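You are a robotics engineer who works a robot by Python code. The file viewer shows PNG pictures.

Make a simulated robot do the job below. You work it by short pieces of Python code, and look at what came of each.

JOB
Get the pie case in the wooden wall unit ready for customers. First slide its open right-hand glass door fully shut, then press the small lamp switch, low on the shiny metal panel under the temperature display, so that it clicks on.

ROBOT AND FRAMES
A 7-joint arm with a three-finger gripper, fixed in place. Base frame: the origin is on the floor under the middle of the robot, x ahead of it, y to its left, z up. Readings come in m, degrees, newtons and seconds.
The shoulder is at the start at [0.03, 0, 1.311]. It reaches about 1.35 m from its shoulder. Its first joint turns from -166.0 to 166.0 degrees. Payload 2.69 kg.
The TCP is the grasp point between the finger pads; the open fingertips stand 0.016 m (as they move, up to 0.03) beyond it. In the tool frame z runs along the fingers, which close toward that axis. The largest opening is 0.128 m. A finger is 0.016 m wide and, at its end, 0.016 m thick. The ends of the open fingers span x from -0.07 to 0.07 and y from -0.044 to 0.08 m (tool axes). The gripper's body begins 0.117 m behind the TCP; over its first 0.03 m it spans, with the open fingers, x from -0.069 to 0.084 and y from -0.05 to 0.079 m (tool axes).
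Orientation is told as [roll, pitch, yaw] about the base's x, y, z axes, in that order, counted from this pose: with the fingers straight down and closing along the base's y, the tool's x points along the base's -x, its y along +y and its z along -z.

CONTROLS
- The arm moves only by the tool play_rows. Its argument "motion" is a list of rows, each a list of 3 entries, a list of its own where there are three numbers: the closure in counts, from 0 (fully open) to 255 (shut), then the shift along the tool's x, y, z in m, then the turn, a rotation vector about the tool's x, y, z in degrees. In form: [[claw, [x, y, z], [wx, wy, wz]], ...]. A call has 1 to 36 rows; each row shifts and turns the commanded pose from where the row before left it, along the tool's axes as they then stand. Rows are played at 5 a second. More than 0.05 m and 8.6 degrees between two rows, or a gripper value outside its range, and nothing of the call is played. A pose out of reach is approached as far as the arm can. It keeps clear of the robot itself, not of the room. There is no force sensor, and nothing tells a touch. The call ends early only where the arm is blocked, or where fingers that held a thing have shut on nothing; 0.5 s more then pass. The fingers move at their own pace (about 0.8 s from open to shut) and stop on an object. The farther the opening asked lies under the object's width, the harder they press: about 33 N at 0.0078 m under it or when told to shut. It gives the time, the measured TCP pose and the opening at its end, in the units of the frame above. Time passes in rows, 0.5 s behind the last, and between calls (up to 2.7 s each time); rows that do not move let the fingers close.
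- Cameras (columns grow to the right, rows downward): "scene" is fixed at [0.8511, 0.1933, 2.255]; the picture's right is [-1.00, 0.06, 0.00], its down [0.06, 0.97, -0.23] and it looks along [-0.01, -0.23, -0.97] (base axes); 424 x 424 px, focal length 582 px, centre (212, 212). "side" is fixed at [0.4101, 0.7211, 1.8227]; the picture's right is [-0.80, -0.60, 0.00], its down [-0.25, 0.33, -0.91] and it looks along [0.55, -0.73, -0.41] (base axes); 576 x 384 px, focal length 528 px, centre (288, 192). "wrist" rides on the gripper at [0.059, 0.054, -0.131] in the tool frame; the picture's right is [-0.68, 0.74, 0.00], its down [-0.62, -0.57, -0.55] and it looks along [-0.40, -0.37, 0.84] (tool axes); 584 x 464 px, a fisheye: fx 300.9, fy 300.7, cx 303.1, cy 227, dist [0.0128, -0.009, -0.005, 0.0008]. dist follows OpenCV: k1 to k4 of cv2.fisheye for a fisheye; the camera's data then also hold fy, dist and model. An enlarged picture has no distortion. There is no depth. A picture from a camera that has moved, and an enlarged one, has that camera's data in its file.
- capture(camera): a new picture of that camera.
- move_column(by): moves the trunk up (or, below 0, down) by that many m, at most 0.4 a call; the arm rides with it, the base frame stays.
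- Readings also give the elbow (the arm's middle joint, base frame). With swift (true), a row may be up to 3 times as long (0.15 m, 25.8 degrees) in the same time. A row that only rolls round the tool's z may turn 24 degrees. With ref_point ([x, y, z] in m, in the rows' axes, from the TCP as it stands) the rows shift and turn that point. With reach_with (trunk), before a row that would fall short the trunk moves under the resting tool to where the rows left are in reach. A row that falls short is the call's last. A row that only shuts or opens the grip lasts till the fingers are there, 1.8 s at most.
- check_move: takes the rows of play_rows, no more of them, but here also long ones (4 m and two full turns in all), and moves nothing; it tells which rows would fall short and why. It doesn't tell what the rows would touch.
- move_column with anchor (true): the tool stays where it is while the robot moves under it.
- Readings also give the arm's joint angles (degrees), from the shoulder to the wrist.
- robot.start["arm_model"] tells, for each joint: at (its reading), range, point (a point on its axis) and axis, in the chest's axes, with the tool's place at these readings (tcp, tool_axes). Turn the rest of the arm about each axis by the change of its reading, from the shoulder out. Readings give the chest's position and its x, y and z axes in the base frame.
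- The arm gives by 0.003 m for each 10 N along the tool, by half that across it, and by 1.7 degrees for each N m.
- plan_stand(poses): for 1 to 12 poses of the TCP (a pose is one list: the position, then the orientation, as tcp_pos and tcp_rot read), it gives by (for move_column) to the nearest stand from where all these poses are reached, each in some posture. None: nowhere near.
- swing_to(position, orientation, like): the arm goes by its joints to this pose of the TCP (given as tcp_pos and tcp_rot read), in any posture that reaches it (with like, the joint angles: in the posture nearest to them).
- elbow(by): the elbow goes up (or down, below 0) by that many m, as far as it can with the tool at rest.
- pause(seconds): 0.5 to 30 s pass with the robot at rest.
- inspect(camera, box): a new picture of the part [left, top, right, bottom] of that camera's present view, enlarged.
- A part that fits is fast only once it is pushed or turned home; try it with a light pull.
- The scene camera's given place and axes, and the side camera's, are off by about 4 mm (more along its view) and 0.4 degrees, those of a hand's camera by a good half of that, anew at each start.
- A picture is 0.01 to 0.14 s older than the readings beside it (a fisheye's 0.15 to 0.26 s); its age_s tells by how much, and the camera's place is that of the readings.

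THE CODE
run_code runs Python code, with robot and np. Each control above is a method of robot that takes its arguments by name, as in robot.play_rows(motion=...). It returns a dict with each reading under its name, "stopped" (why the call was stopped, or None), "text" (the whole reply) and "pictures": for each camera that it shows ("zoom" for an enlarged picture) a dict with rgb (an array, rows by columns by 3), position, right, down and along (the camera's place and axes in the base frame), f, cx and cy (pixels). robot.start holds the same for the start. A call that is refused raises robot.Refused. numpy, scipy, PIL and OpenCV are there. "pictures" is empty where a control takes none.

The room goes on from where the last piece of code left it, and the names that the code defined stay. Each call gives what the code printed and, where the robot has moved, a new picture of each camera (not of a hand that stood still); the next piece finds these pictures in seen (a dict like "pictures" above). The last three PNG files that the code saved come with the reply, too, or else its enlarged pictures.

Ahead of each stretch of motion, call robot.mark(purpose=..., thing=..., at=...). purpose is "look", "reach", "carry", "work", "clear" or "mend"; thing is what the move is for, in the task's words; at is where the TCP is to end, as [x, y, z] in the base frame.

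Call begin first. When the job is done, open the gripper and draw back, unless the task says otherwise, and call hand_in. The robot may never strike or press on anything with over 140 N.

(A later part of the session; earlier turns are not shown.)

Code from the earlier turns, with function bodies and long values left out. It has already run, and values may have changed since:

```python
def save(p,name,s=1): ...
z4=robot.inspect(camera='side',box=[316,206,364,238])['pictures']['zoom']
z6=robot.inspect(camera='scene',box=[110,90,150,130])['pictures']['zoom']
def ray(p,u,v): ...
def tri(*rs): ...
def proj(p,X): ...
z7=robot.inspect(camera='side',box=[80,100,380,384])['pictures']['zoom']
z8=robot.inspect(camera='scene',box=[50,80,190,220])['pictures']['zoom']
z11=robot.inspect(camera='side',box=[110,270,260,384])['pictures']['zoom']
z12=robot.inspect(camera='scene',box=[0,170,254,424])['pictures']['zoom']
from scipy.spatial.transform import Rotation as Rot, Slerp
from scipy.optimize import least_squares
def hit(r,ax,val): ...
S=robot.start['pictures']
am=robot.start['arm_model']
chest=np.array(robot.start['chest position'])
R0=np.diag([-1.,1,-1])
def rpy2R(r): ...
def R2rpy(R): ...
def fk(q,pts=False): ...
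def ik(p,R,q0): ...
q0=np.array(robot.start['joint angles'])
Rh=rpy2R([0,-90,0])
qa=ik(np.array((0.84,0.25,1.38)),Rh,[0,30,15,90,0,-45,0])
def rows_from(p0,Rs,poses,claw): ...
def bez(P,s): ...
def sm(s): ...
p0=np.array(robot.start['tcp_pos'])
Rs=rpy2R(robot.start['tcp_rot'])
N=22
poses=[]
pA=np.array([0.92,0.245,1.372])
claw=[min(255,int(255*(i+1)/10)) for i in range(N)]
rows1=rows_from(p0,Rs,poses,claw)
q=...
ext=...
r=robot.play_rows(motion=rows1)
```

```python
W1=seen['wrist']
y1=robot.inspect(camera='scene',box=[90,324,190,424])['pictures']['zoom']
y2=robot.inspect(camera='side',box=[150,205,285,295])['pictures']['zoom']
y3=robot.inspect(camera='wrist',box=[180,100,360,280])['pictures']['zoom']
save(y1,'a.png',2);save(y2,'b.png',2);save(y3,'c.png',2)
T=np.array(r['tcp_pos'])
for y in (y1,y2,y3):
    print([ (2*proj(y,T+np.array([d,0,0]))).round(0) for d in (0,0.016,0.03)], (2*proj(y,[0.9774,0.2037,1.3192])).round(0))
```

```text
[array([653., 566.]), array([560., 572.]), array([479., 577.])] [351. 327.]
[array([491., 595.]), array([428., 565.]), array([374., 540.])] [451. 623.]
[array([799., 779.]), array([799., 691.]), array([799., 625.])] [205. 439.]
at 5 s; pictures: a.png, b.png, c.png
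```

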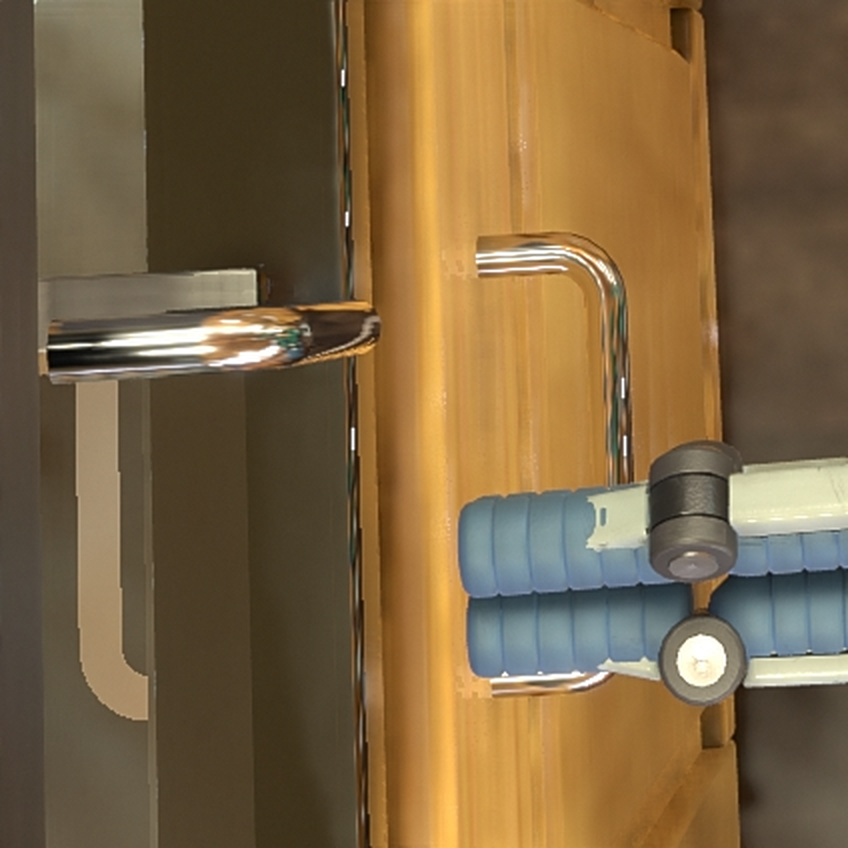

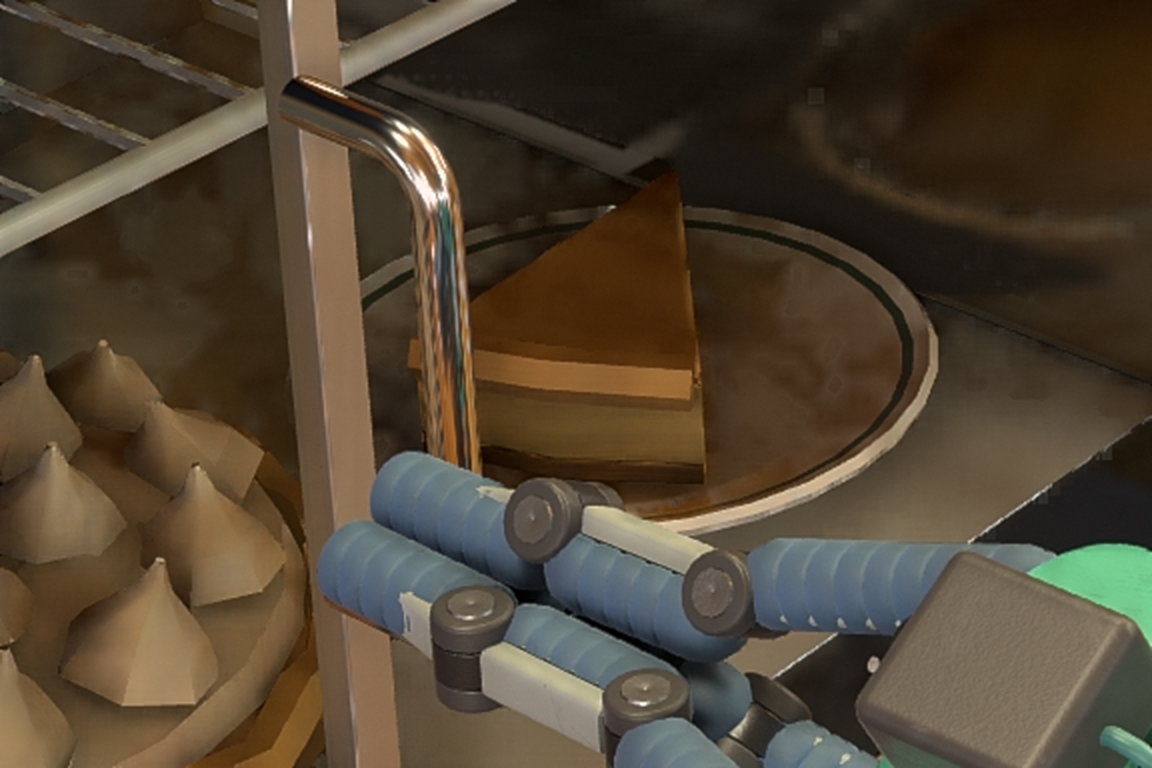

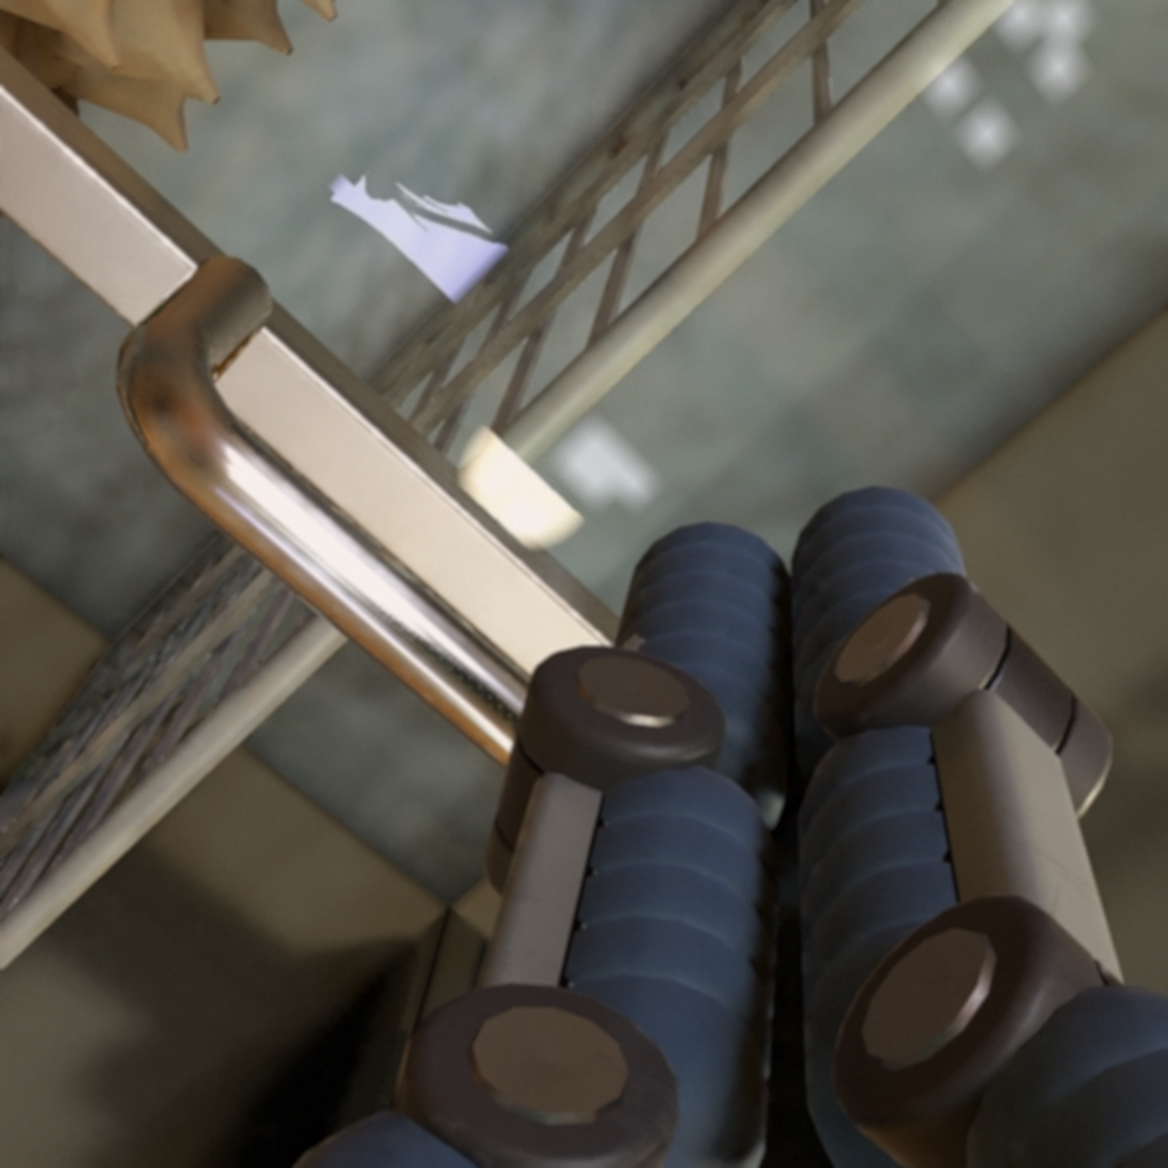

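```python
a=tri(ray(y1,459/2,550/2),ray(y2,392/2,487/2));print(a,a[0]-(T+[0.03,-0.0046,0.008]))
a=tri(ray(y1,467/2,637/2),ray(y2,341/2,558/2));print(a,a[0]-(T+[0.03,0.0093,0]))
print('knuckle',tri(ray(y1,701/2,660/2),ray(y2,473/2,603/2)))
print('finger right side',hit(ray(y1,520/2,493/2),2,1.379),'left side',hit(ray(y1,520/2,677/2),2,1.371))
print('bar edges',hit(ray(y1,320/2,304/2),2,1.371),hit(ray(y1,320/2,362/2),2,1.371))
print('stile lead edge foot',hit(ray(y1,256/2,269/2),2,1.205), 'at top',hit(ray(y1,40/2,280/2),0,1.012))
print('jamb at sill',hit(ray(z8,400/2,667/2),2,1.2025),hit(ray(z8,335/2,672/2),2,1.2025),hit(ray(z8,455/2,664/2),2,1.2025))
print('wrist: bar',hit(ray(y3,400/2,630/2),0,0.975),'root',hit(ray(y3,235/2,295/2),0,1.01))
y4=robot.inspect(camera='wrist',box=[0,250,130,380])['pictures']['zoom'];save(y4,'a.png',2)
y5=robot.inspect(camera='scene',box=[80,160,140,220])['pictures']['zoom'];save(y5,'b.png',2)
y6=robot.inspect(camera='side',box=[260,225,335,275])['pictures']['zoom'];save(y6,'c.png',2)
```

```text
(array([0.9515, 0.2402, 1.3789]), [0.0009, 0.0009]) [ 0.0016 -0.0012  0.    ]
(array([0.9513, 0.2547, 1.3711]), [0.0013, 0.0013]) [ 0.0014 -0.0006  0.0002]
knuckle (array([0.911 , 0.2603, 1.3803]), [0.0012, 0.0012])
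finger right side [0.9415 0.2322 1.379 ] left side [0.9435 0.2627 1.371 ]
bar edges [0.9757 0.1989 1.371 ] [0.976  0.2086 1.371 ]
stile lead edge foot [1.0121 0.1921 1.205 ] at top [1.012  0.1919 1.4328]
jamb at sill [ 1.0122 -0.1099  1.2025] [ 1.0323 -0.1095  1.2025] [ 0.9952 -0.1098  1.2025]
wrist: bar [0.975  0.2027 1.3487] root [1.01   0.205  1.3114]
at 5 s; pictures: a.png, b.png, c.png
```

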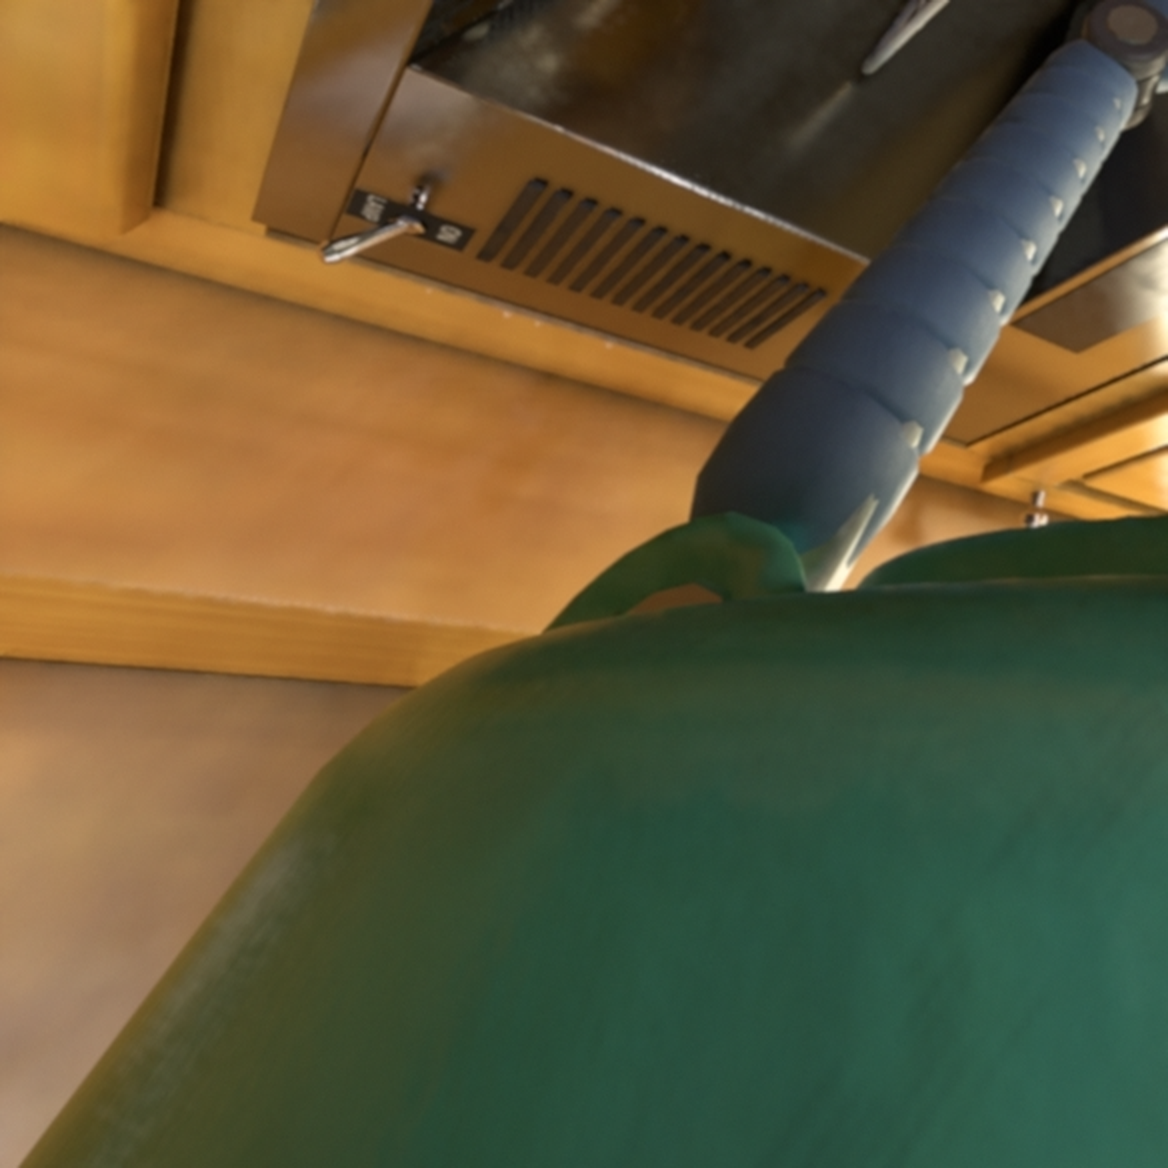

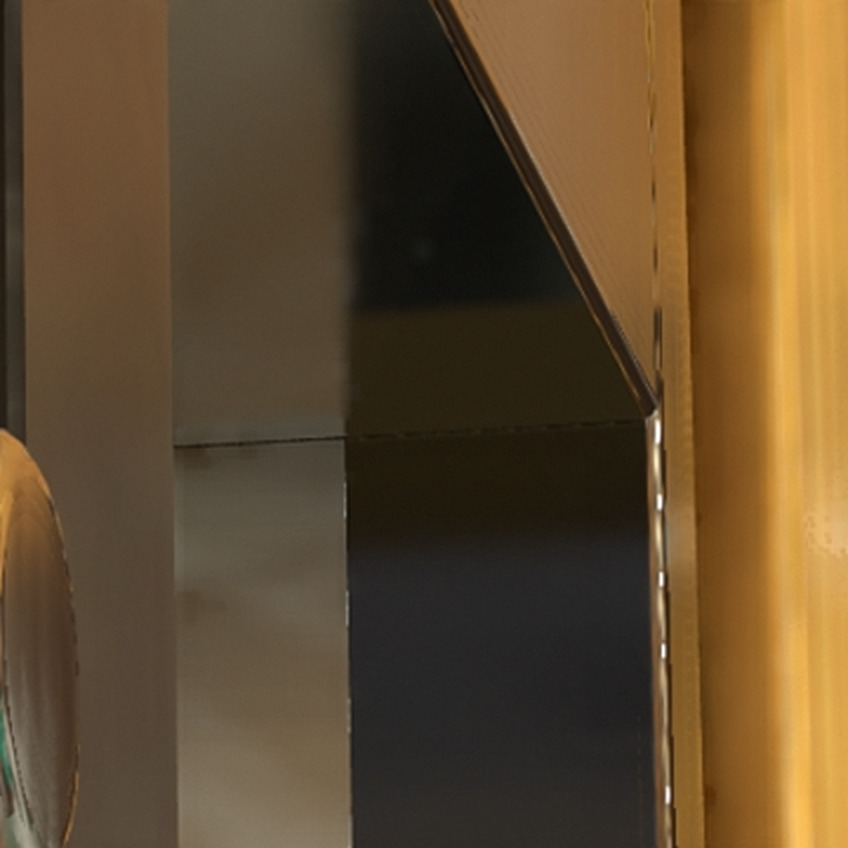

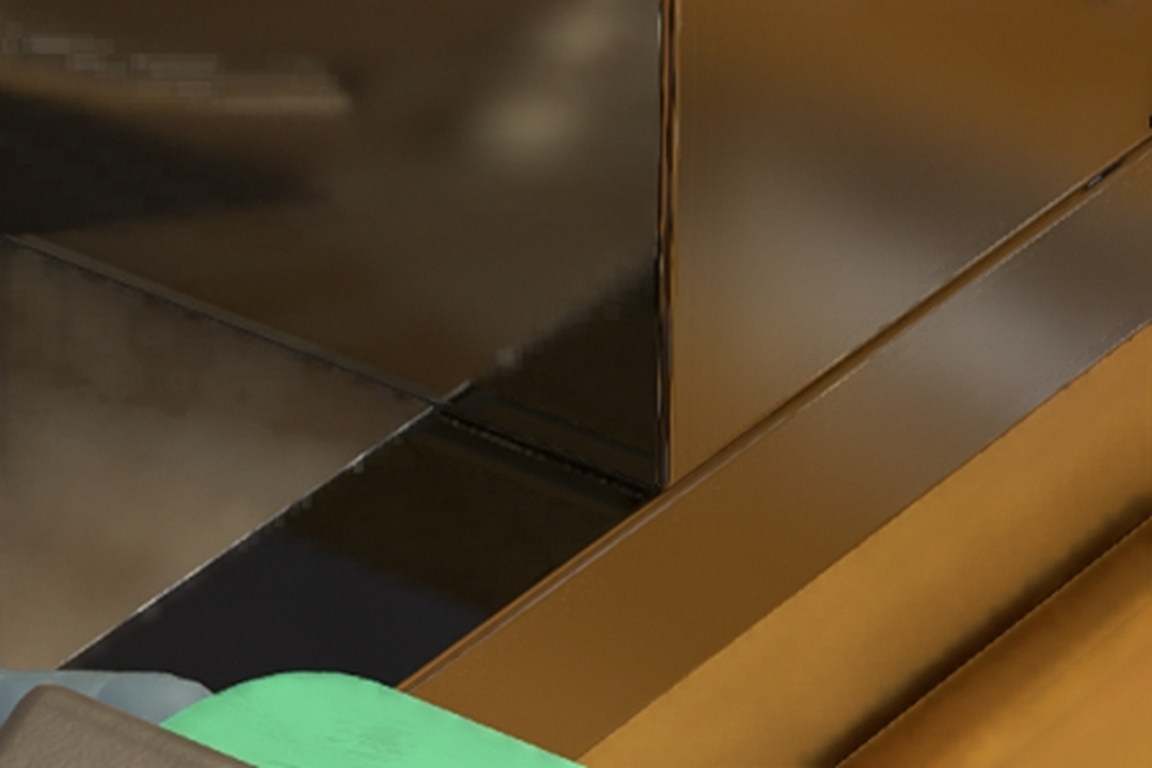

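```python
pts=[(0.929,0.245),(0.943,0.244),(0.955,0.240),(0.961,0.233),(0.962,0.225),(0.962,0.217),(0.962,0.206),(0.962,0.191)]
ys=list(np.arange(0.172,-0.02,-0.019))+[-0.035,-0.049,-0.060,-0.068,-0.074,-0.078,-0.081,-0.0825]
pts+=[(0.962,y) for y in ys]
poses=[(np.array([x,y,1.372]),Rh) for x,y in pts]
print(len(poses),np.round(ys,3))
robot.mark(purpose='work',thing='right-hand glass door',at=[0.962,-0.0825,1.372])
r=robot.play_rows(motion=rows_from(pA,Rh,poses,255));print(r['text'])
pB=poses[-1][0]
x1=robot.inspect(camera='scene',box=[70,110,170,210])['pictures']['zoom'];save(x1,'a.png',2)
x2=robot.inspect(camera='side',box=[200,100,410,270])['pictures']['zoom'];save(x2,'b.png',2)
x3=robot.inspect(camera='wrist',box=[90,10,330,250])['pictures']['zoom'];save(x3,'c.png',2)
```

```text
27 [ 0.172  0.153  0.134  0.115  0.096  0.077  0.058  0.039  0.02   0.001
 -0.018 -0.035 -0.049 -0.06  -0.068 -0.074 -0.078 -0.081 -0.082]
t: 10.5
tcp_pos: [0.9626, -0.0789, 1.3714]
tcp_rot: [16.3, -89.8, -16.0]
opening: 0.0025
joint angles: [7.1, 12.5, 35.2, 91.9, -9.9, -50.1, 6.4]
elbow: [0.3212, -0.0371, 1.7305]
joints allow a turn about the tool's z of: [160.0, -180.0]
trunk travel left (down, up): [-0.258, 0.092]
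chest position: [-0.0001, 0.0001, 1.3106]
chest axes: [[1.0, -0.0002, -0.0002], [0.0002, 1.0, -0.0006], [0.0002, 0.0006, 1.0]]
at 11 s; pictures: scene, wrist, side, a.png, b.png, c.png
```

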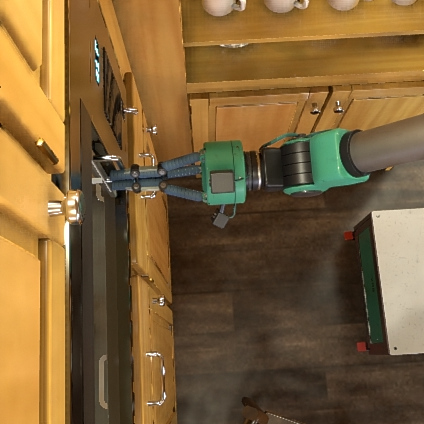

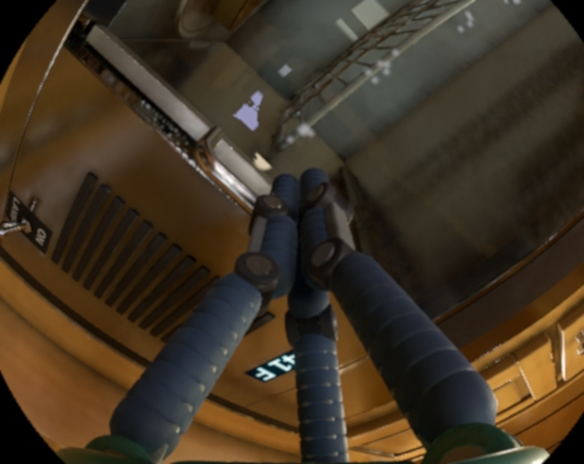

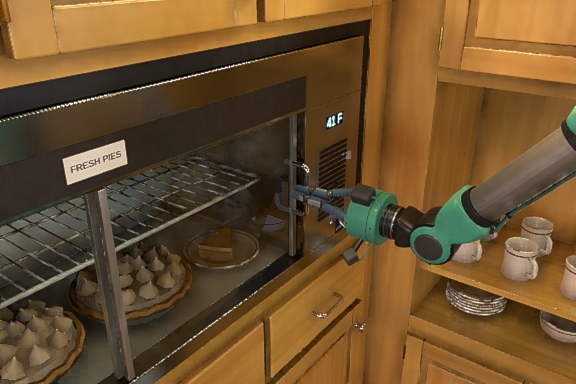

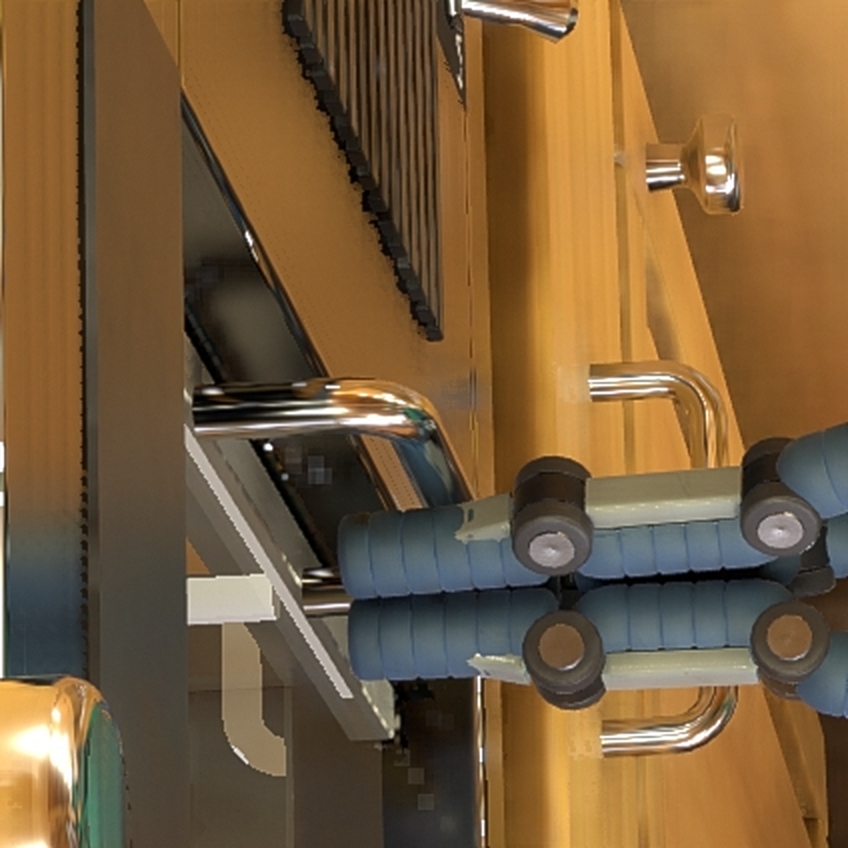

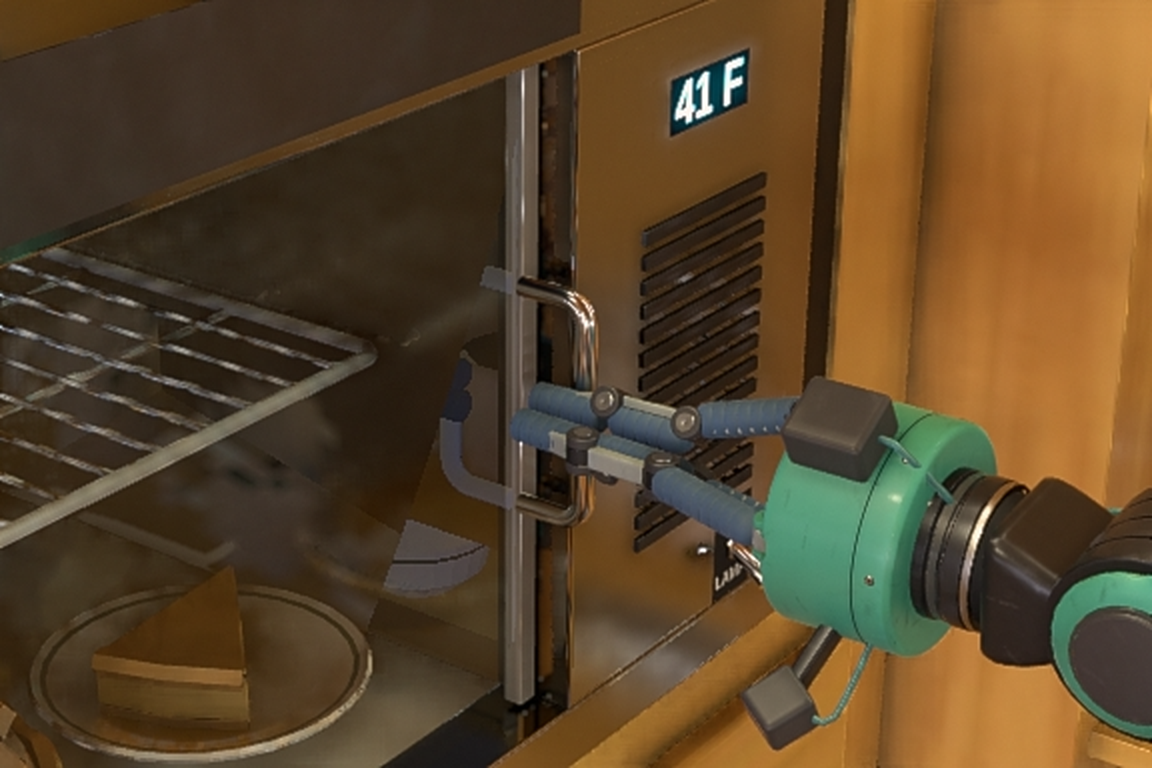

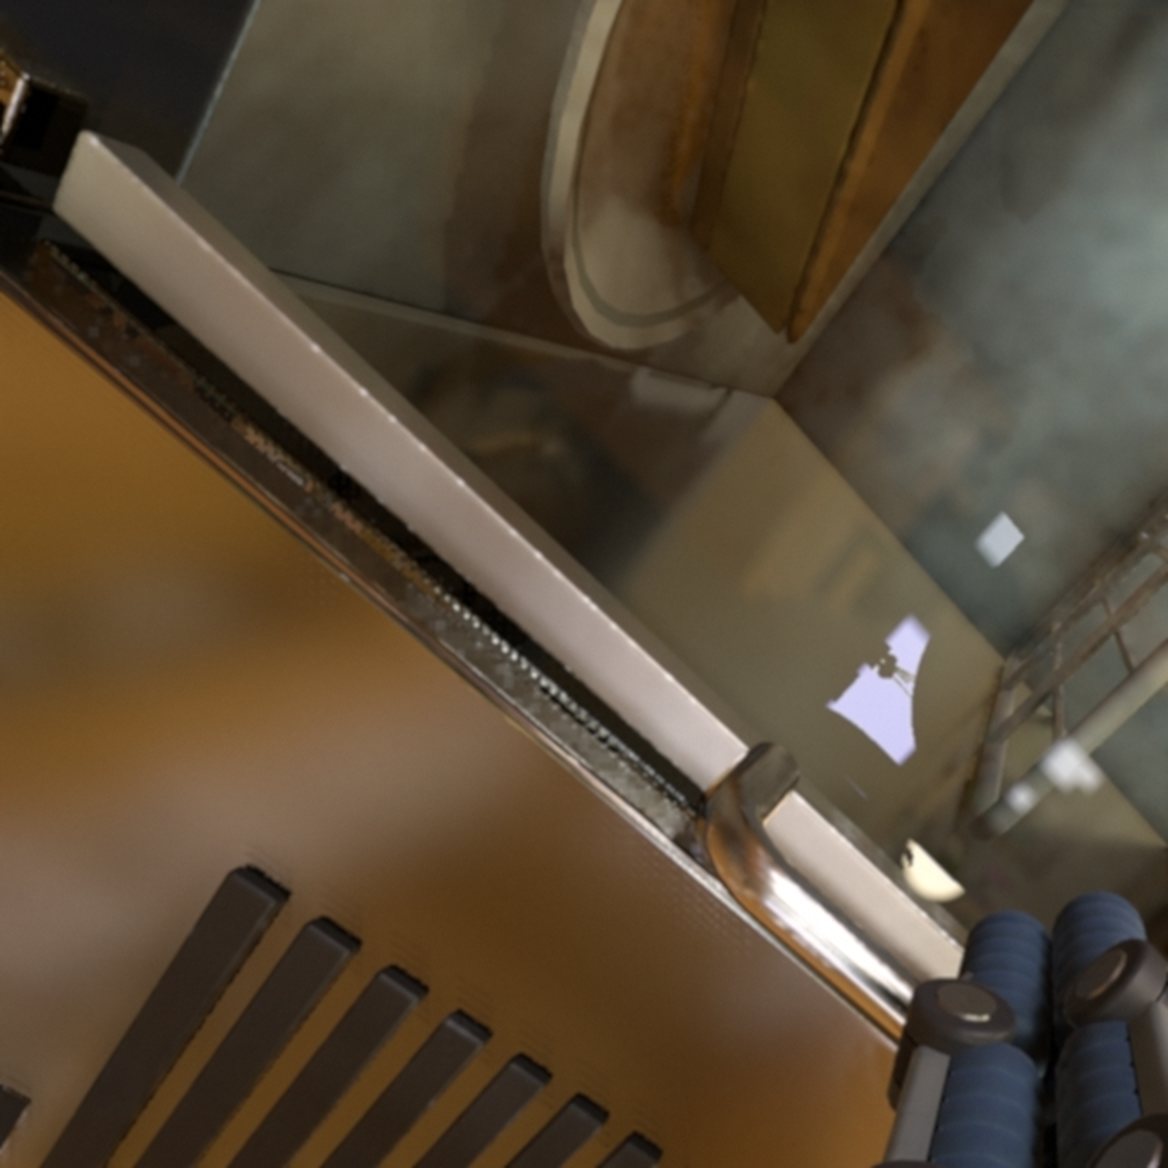

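```python
x4=robot.inspect(camera='scene',box=[80,160,140,220])['pictures']['zoom'];save(x4,'a.png',2)
x5=robot.inspect(camera='side',box=[260,225,335,275])['pictures']['zoom'];save(x5,'b.png',2)
x6=robot.inspect(camera='wrist',box=[50,0,140,90])['pictures']['zoom']
g=dict(x6);g['rgb']=(255*(x6['rgb']/255.)**0.55).astype(np.uint8);save(g,'c.png',2)
print('handle top root now',tri(ray(x1,193/2,413/2),ray(x2,521/2,286/2)), hit(ray(x1,193/2,413/2),2,1.4248), 'before',hit(ray(y1,48/2,351/2),2,1.4248))
```

```text
handle top root now (array([ 1.0108, -0.0972,  1.4257]), [0.0011, 0.0011]) [ 1.0118 -0.0968  1.4248] before [1.0125 0.2032 1.4248]
at 11 s; pictures: a.png, b.png, c.png
```

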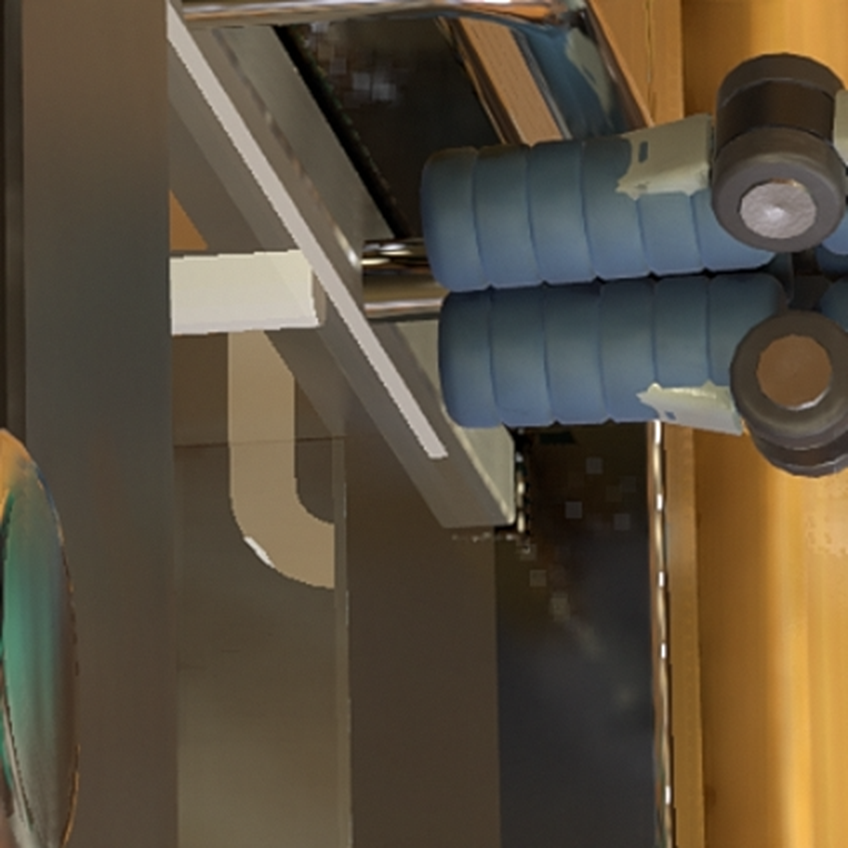

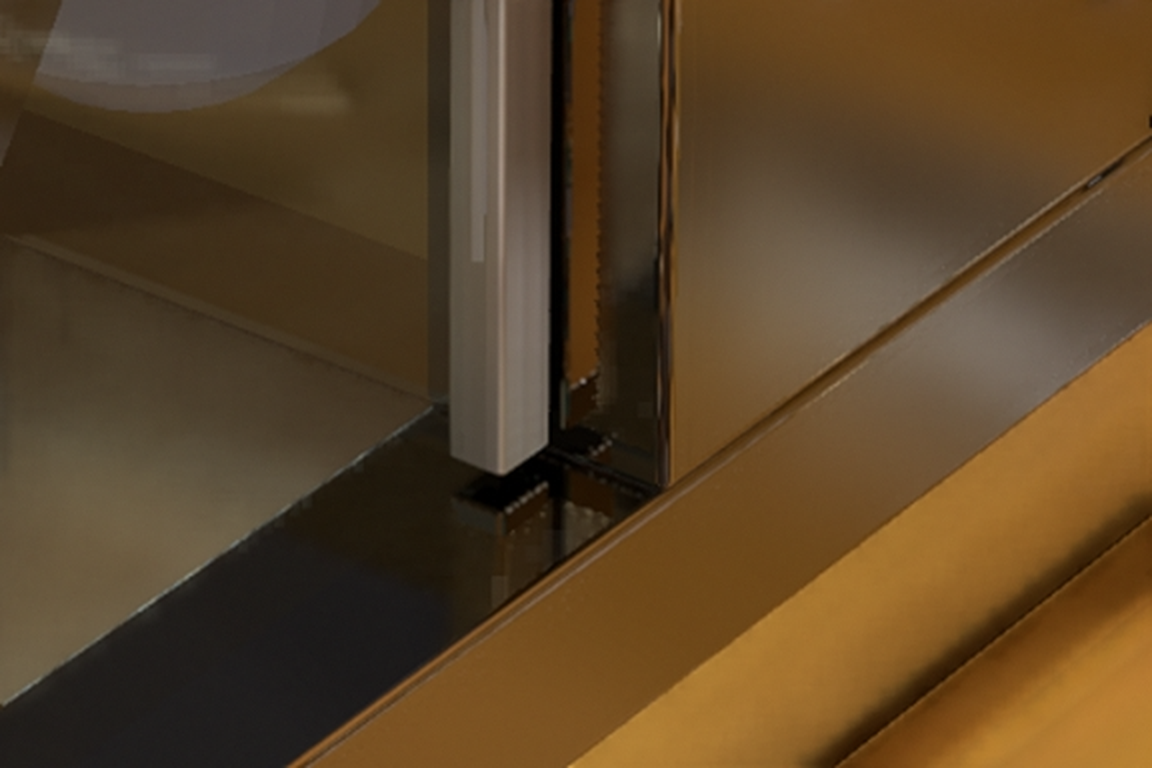

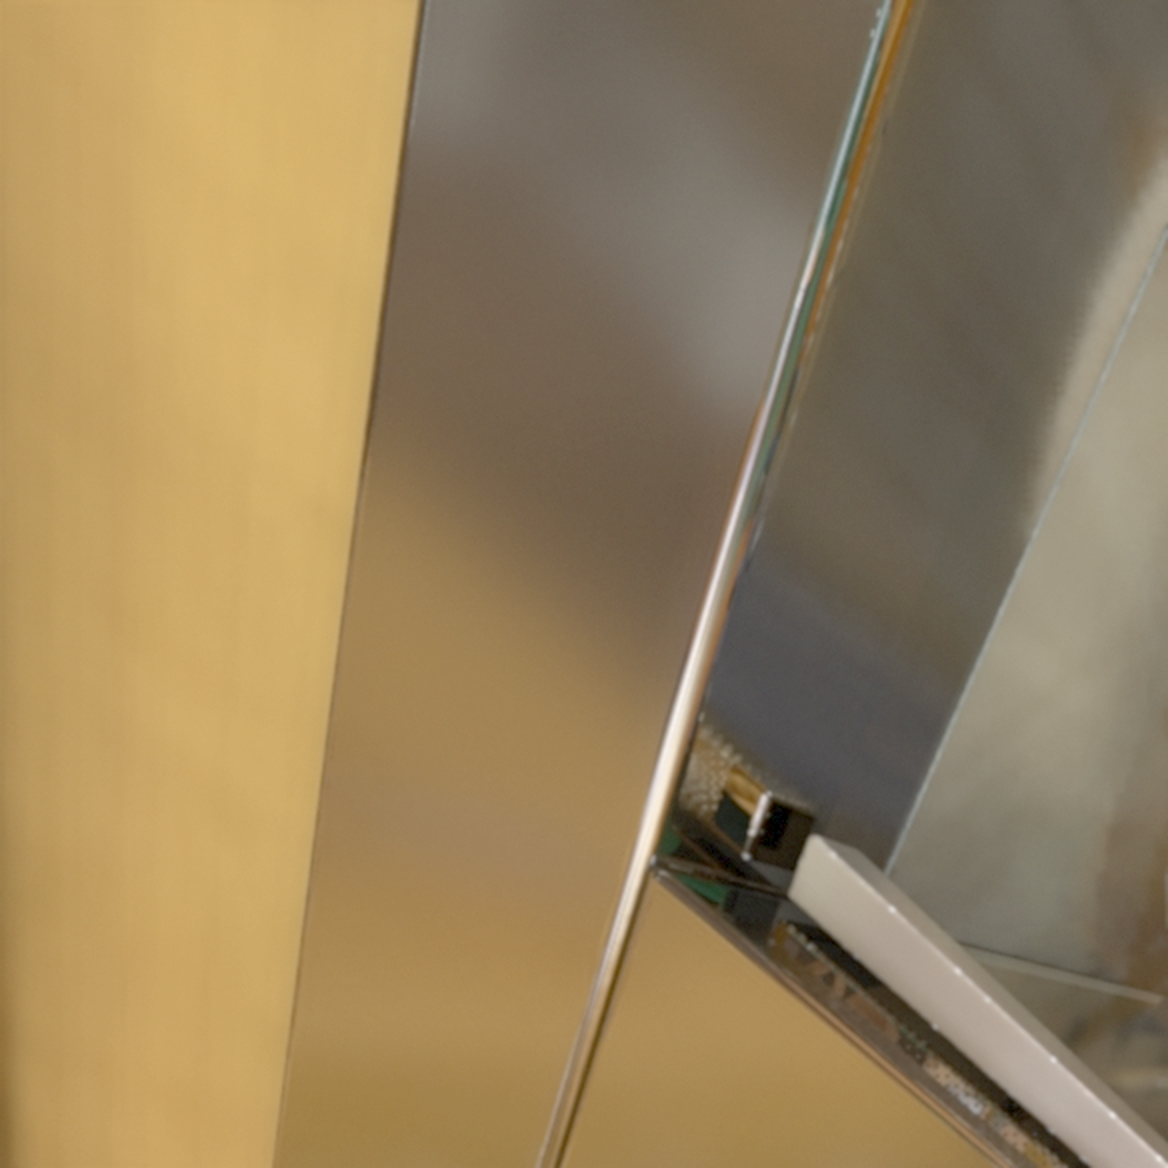

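```python
poses=[(np.array([0.962,y,1.372]),Rh) for y in (-0.0843,-0.0858)]
robot.mark(purpose='work',thing='right-hand glass door',at=[0.962,-0.0858,1.372])
r=robot.play_rows(motion=rows_from(pB,Rh,poses,255));print(r['text'])
pB=poses[-1][0]
x5b=robot.inspect(camera='side',box=[260,225,335,275])['pictures']['zoom'];save(x5b,'a.png',2)
x7=robot.inspect(camera='wrist',box=[0,185,80,265])['pictures']['zoom'];save(x7,'b.png',2)
```

```text
t: 11.0
tcp_pos: [0.9625, -0.079, 1.3714]
tcp_rot: [-22.1, -89.9, 22.7]
opening: 0.0025
joint angles: [7.3, 12.6, 35.2, 91.9, -10.4, -50.1, 6.7]
elbow: [0.3238, -0.0369, 1.7302]
joints allow a turn about the tool's z of: [160.0, -180.0]
trunk travel left (down, up): [-0.258, 0.092]
chest position: [-0.0001, 0.0006, 1.3106]
chest axes: [[1.0, -0.0002, -0.0002], [0.0002, 1.0, -0.001], [0.0002, 0.001, 1.0]]
at 11 s; pictures: scene, wrist, side, a.png, b.png
```

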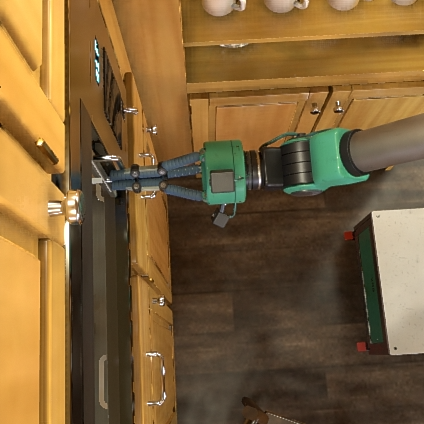

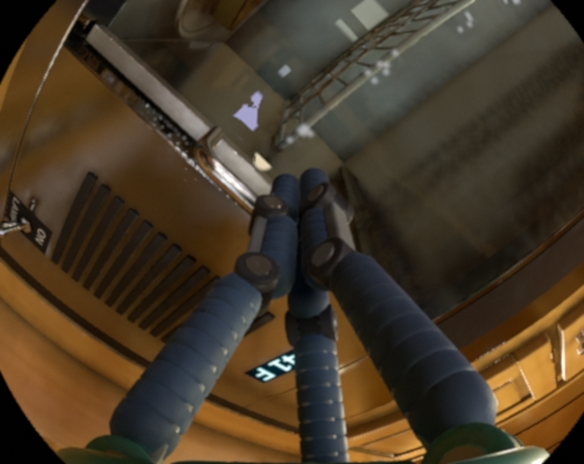

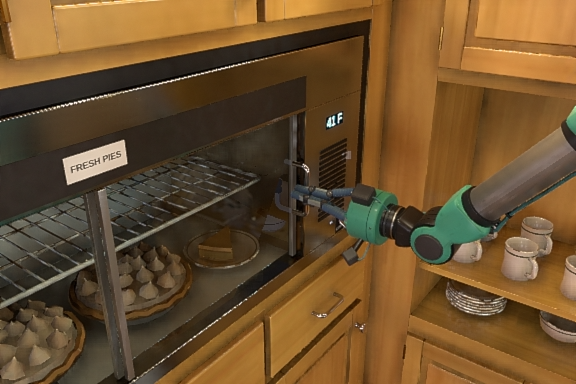

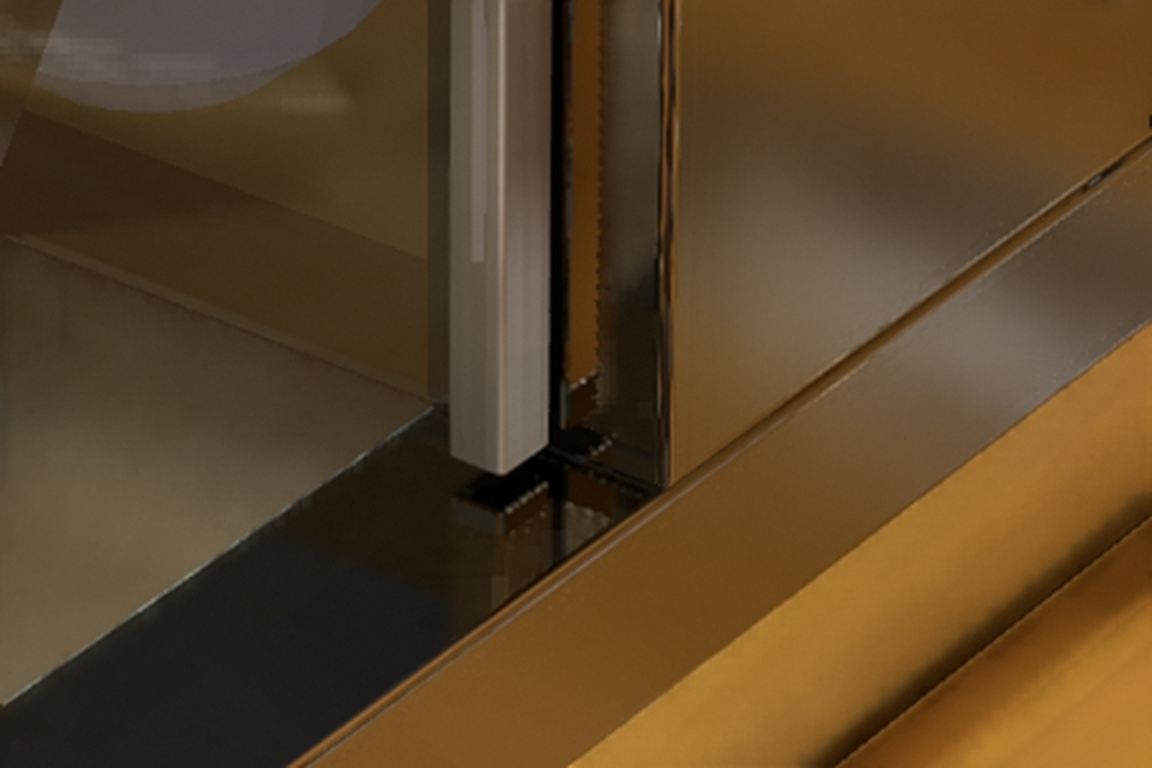

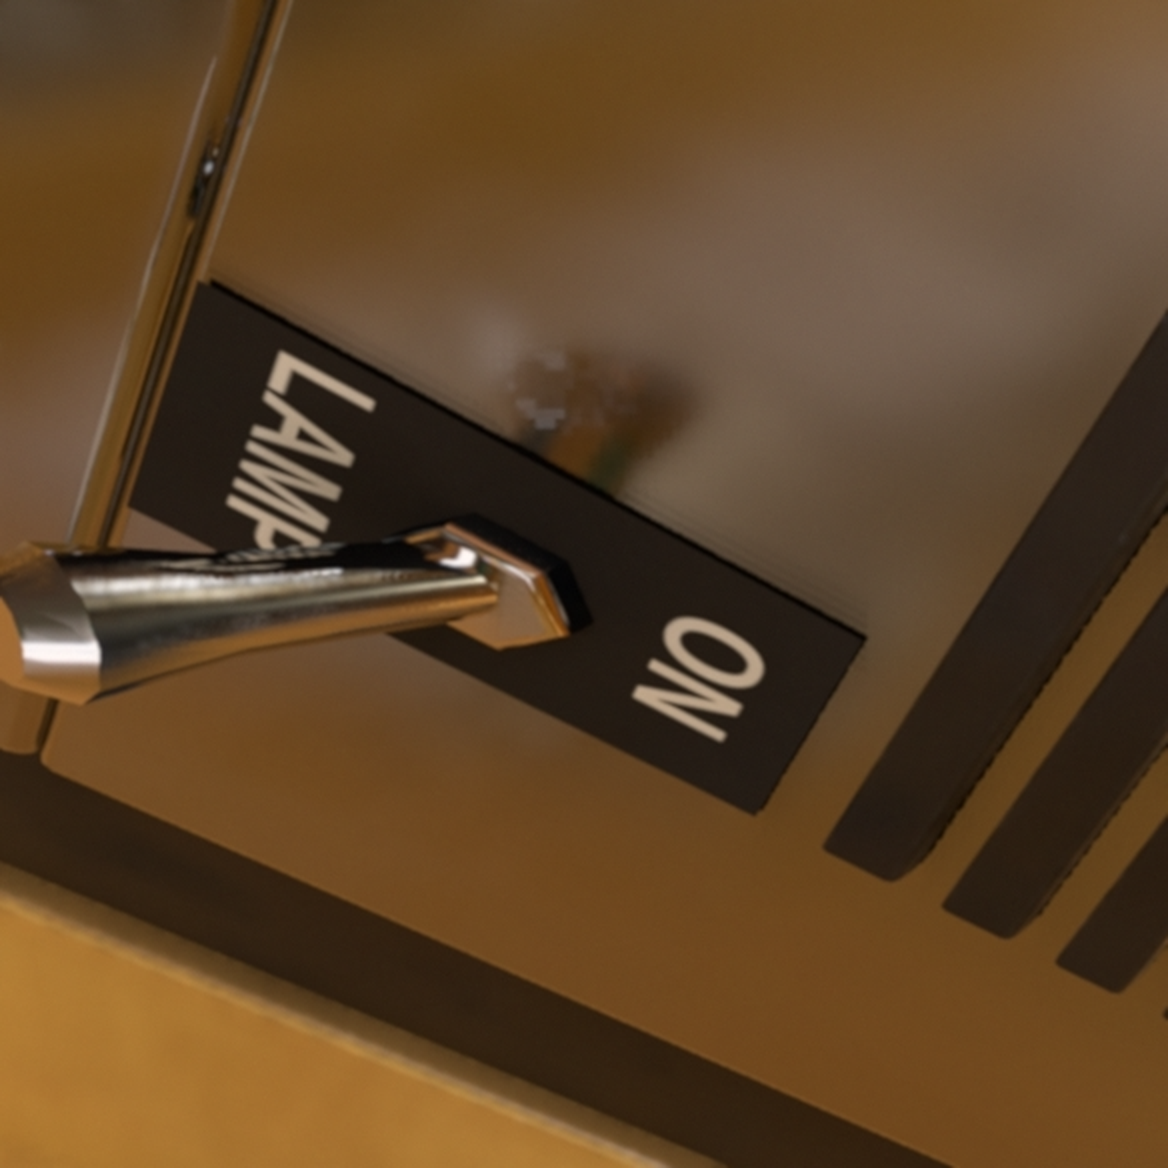

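```python
print('bulb',tri(ray(z4,755/2,522/2),ray(z6,548/2,450/2),ray(x7,55/2,622/2)))
print('root',tri(ray(z4,587/2,368/2),ray(z6,305/2,412/2),ray(x7,462/2,580/2)))
pC=np.array([0.937,-0.260,1.185])
P=[(0.962,-0.079,1.372),(0.958,-0.074,1.372),(0.947,-0.072,1.369),(0.932,-0.074,1.361)]
poses=[(np.array(p),Rh) for p in P]
N=13
for i in range(1,N+1):
    u=i/N;s=u+0.9*u*u*(1-u)-0.1*u*(1-u)**2
    p=bez([P[-1],[0.885,-0.10,1.325],[0.89,-0.260,1.185],pC],s)
    poses.append((p,Rot.from_euler('x',30*sm(u/0.85),degrees=True).as_matrix()@Rh))
Rc=poses[-1][1]
rows=rows_from(pB,Rh,poses,255)
for (p,_),w in zip(poses,rows):print(p.round(3),round(np.linalg.norm(w[1]),3))
c=robot.check_move(motion=rows);print(c['text'])
if 'every row' in c['text']:
    robot.mark(purpose='reach',thing='lamp switch',at=[float(x) for x in pC])
    r=robot.play_rows(motion=rows);print(r['text'])
    v1=robot.inspect(camera='scene',box=[110,80,180,150])['pictures']['zoom'];save(v1,'a.png',2)
    v2=robot.inspect(camera='side',box=[310,200,400,260])['pictures']['zoom'];save(v2,'b.png',2)
    v3=robot.inspect(camera='wrist',box=[250,110,410,270])['pictures']['zoom'];save(v3,'c.png',2)
```

```text
bulb (array([ 0.9666, -0.2635,  1.2137]), [0.0034, 0.0031, 0.0042])
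root (array([ 0.9873, -0.2636,  1.225 ]), [0.003, 0.0029, 0.0036])
[ 0.962 -0.079  1.372] 0.007
[ 0.958 -0.074  1.372] 0.006
[ 0.947 -0.072  1.369] 0.012
[ 0.932 -0.074  1.361] 0.017
[ 0.922 -0.082  1.351] 0.016
[ 0.913 -0.096  1.337] 0.022
[ 0.906 -0.115  1.317] 0.028
[ 0.901 -0.138  1.295] 0.033
[ 0.899 -0.164  1.271] 0.035
[ 0.9   -0.19   1.247] 0.035
[ 0.903 -0.213  1.227] 0.032
[ 0.909 -0.232  1.21 ] 0.026
[ 0.916 -0.246  1.197] 0.02
[ 0.923 -0.254  1.19 ] 0.013
[ 0.929 -0.259  1.186] 0.009
[ 0.934 -0.26   1.185] 0.005
[ 0.937 -0.26   1.185] 0.003
every row is in reach
t: 14.7
tcp_pos: [0.9373, -0.2603, 1.1845]
tcp_rot: [90.5, -60.2, -90.2]
opening: 0.0025
joint angles: [22.5, 28.4, 39.8, 84.2, -25.1, -64.9, 41.2]
elbow: [0.4027, -0.1536, 1.6142]
joints allow a turn about the tool's z of: [130.0, -210.0]
trunk travel left (down, up): [-0.258, 0.092]
chest position: [0.0005, 0.0004, 1.311]
chest axes: [[1.0, -0.0002, 0.0], [0.0002, 1.0, -0.0001], [0.0, 0.0001, 1.0]]
at 15 s; pictures: scene, wrist, side, a.png, b.png, c.png
```

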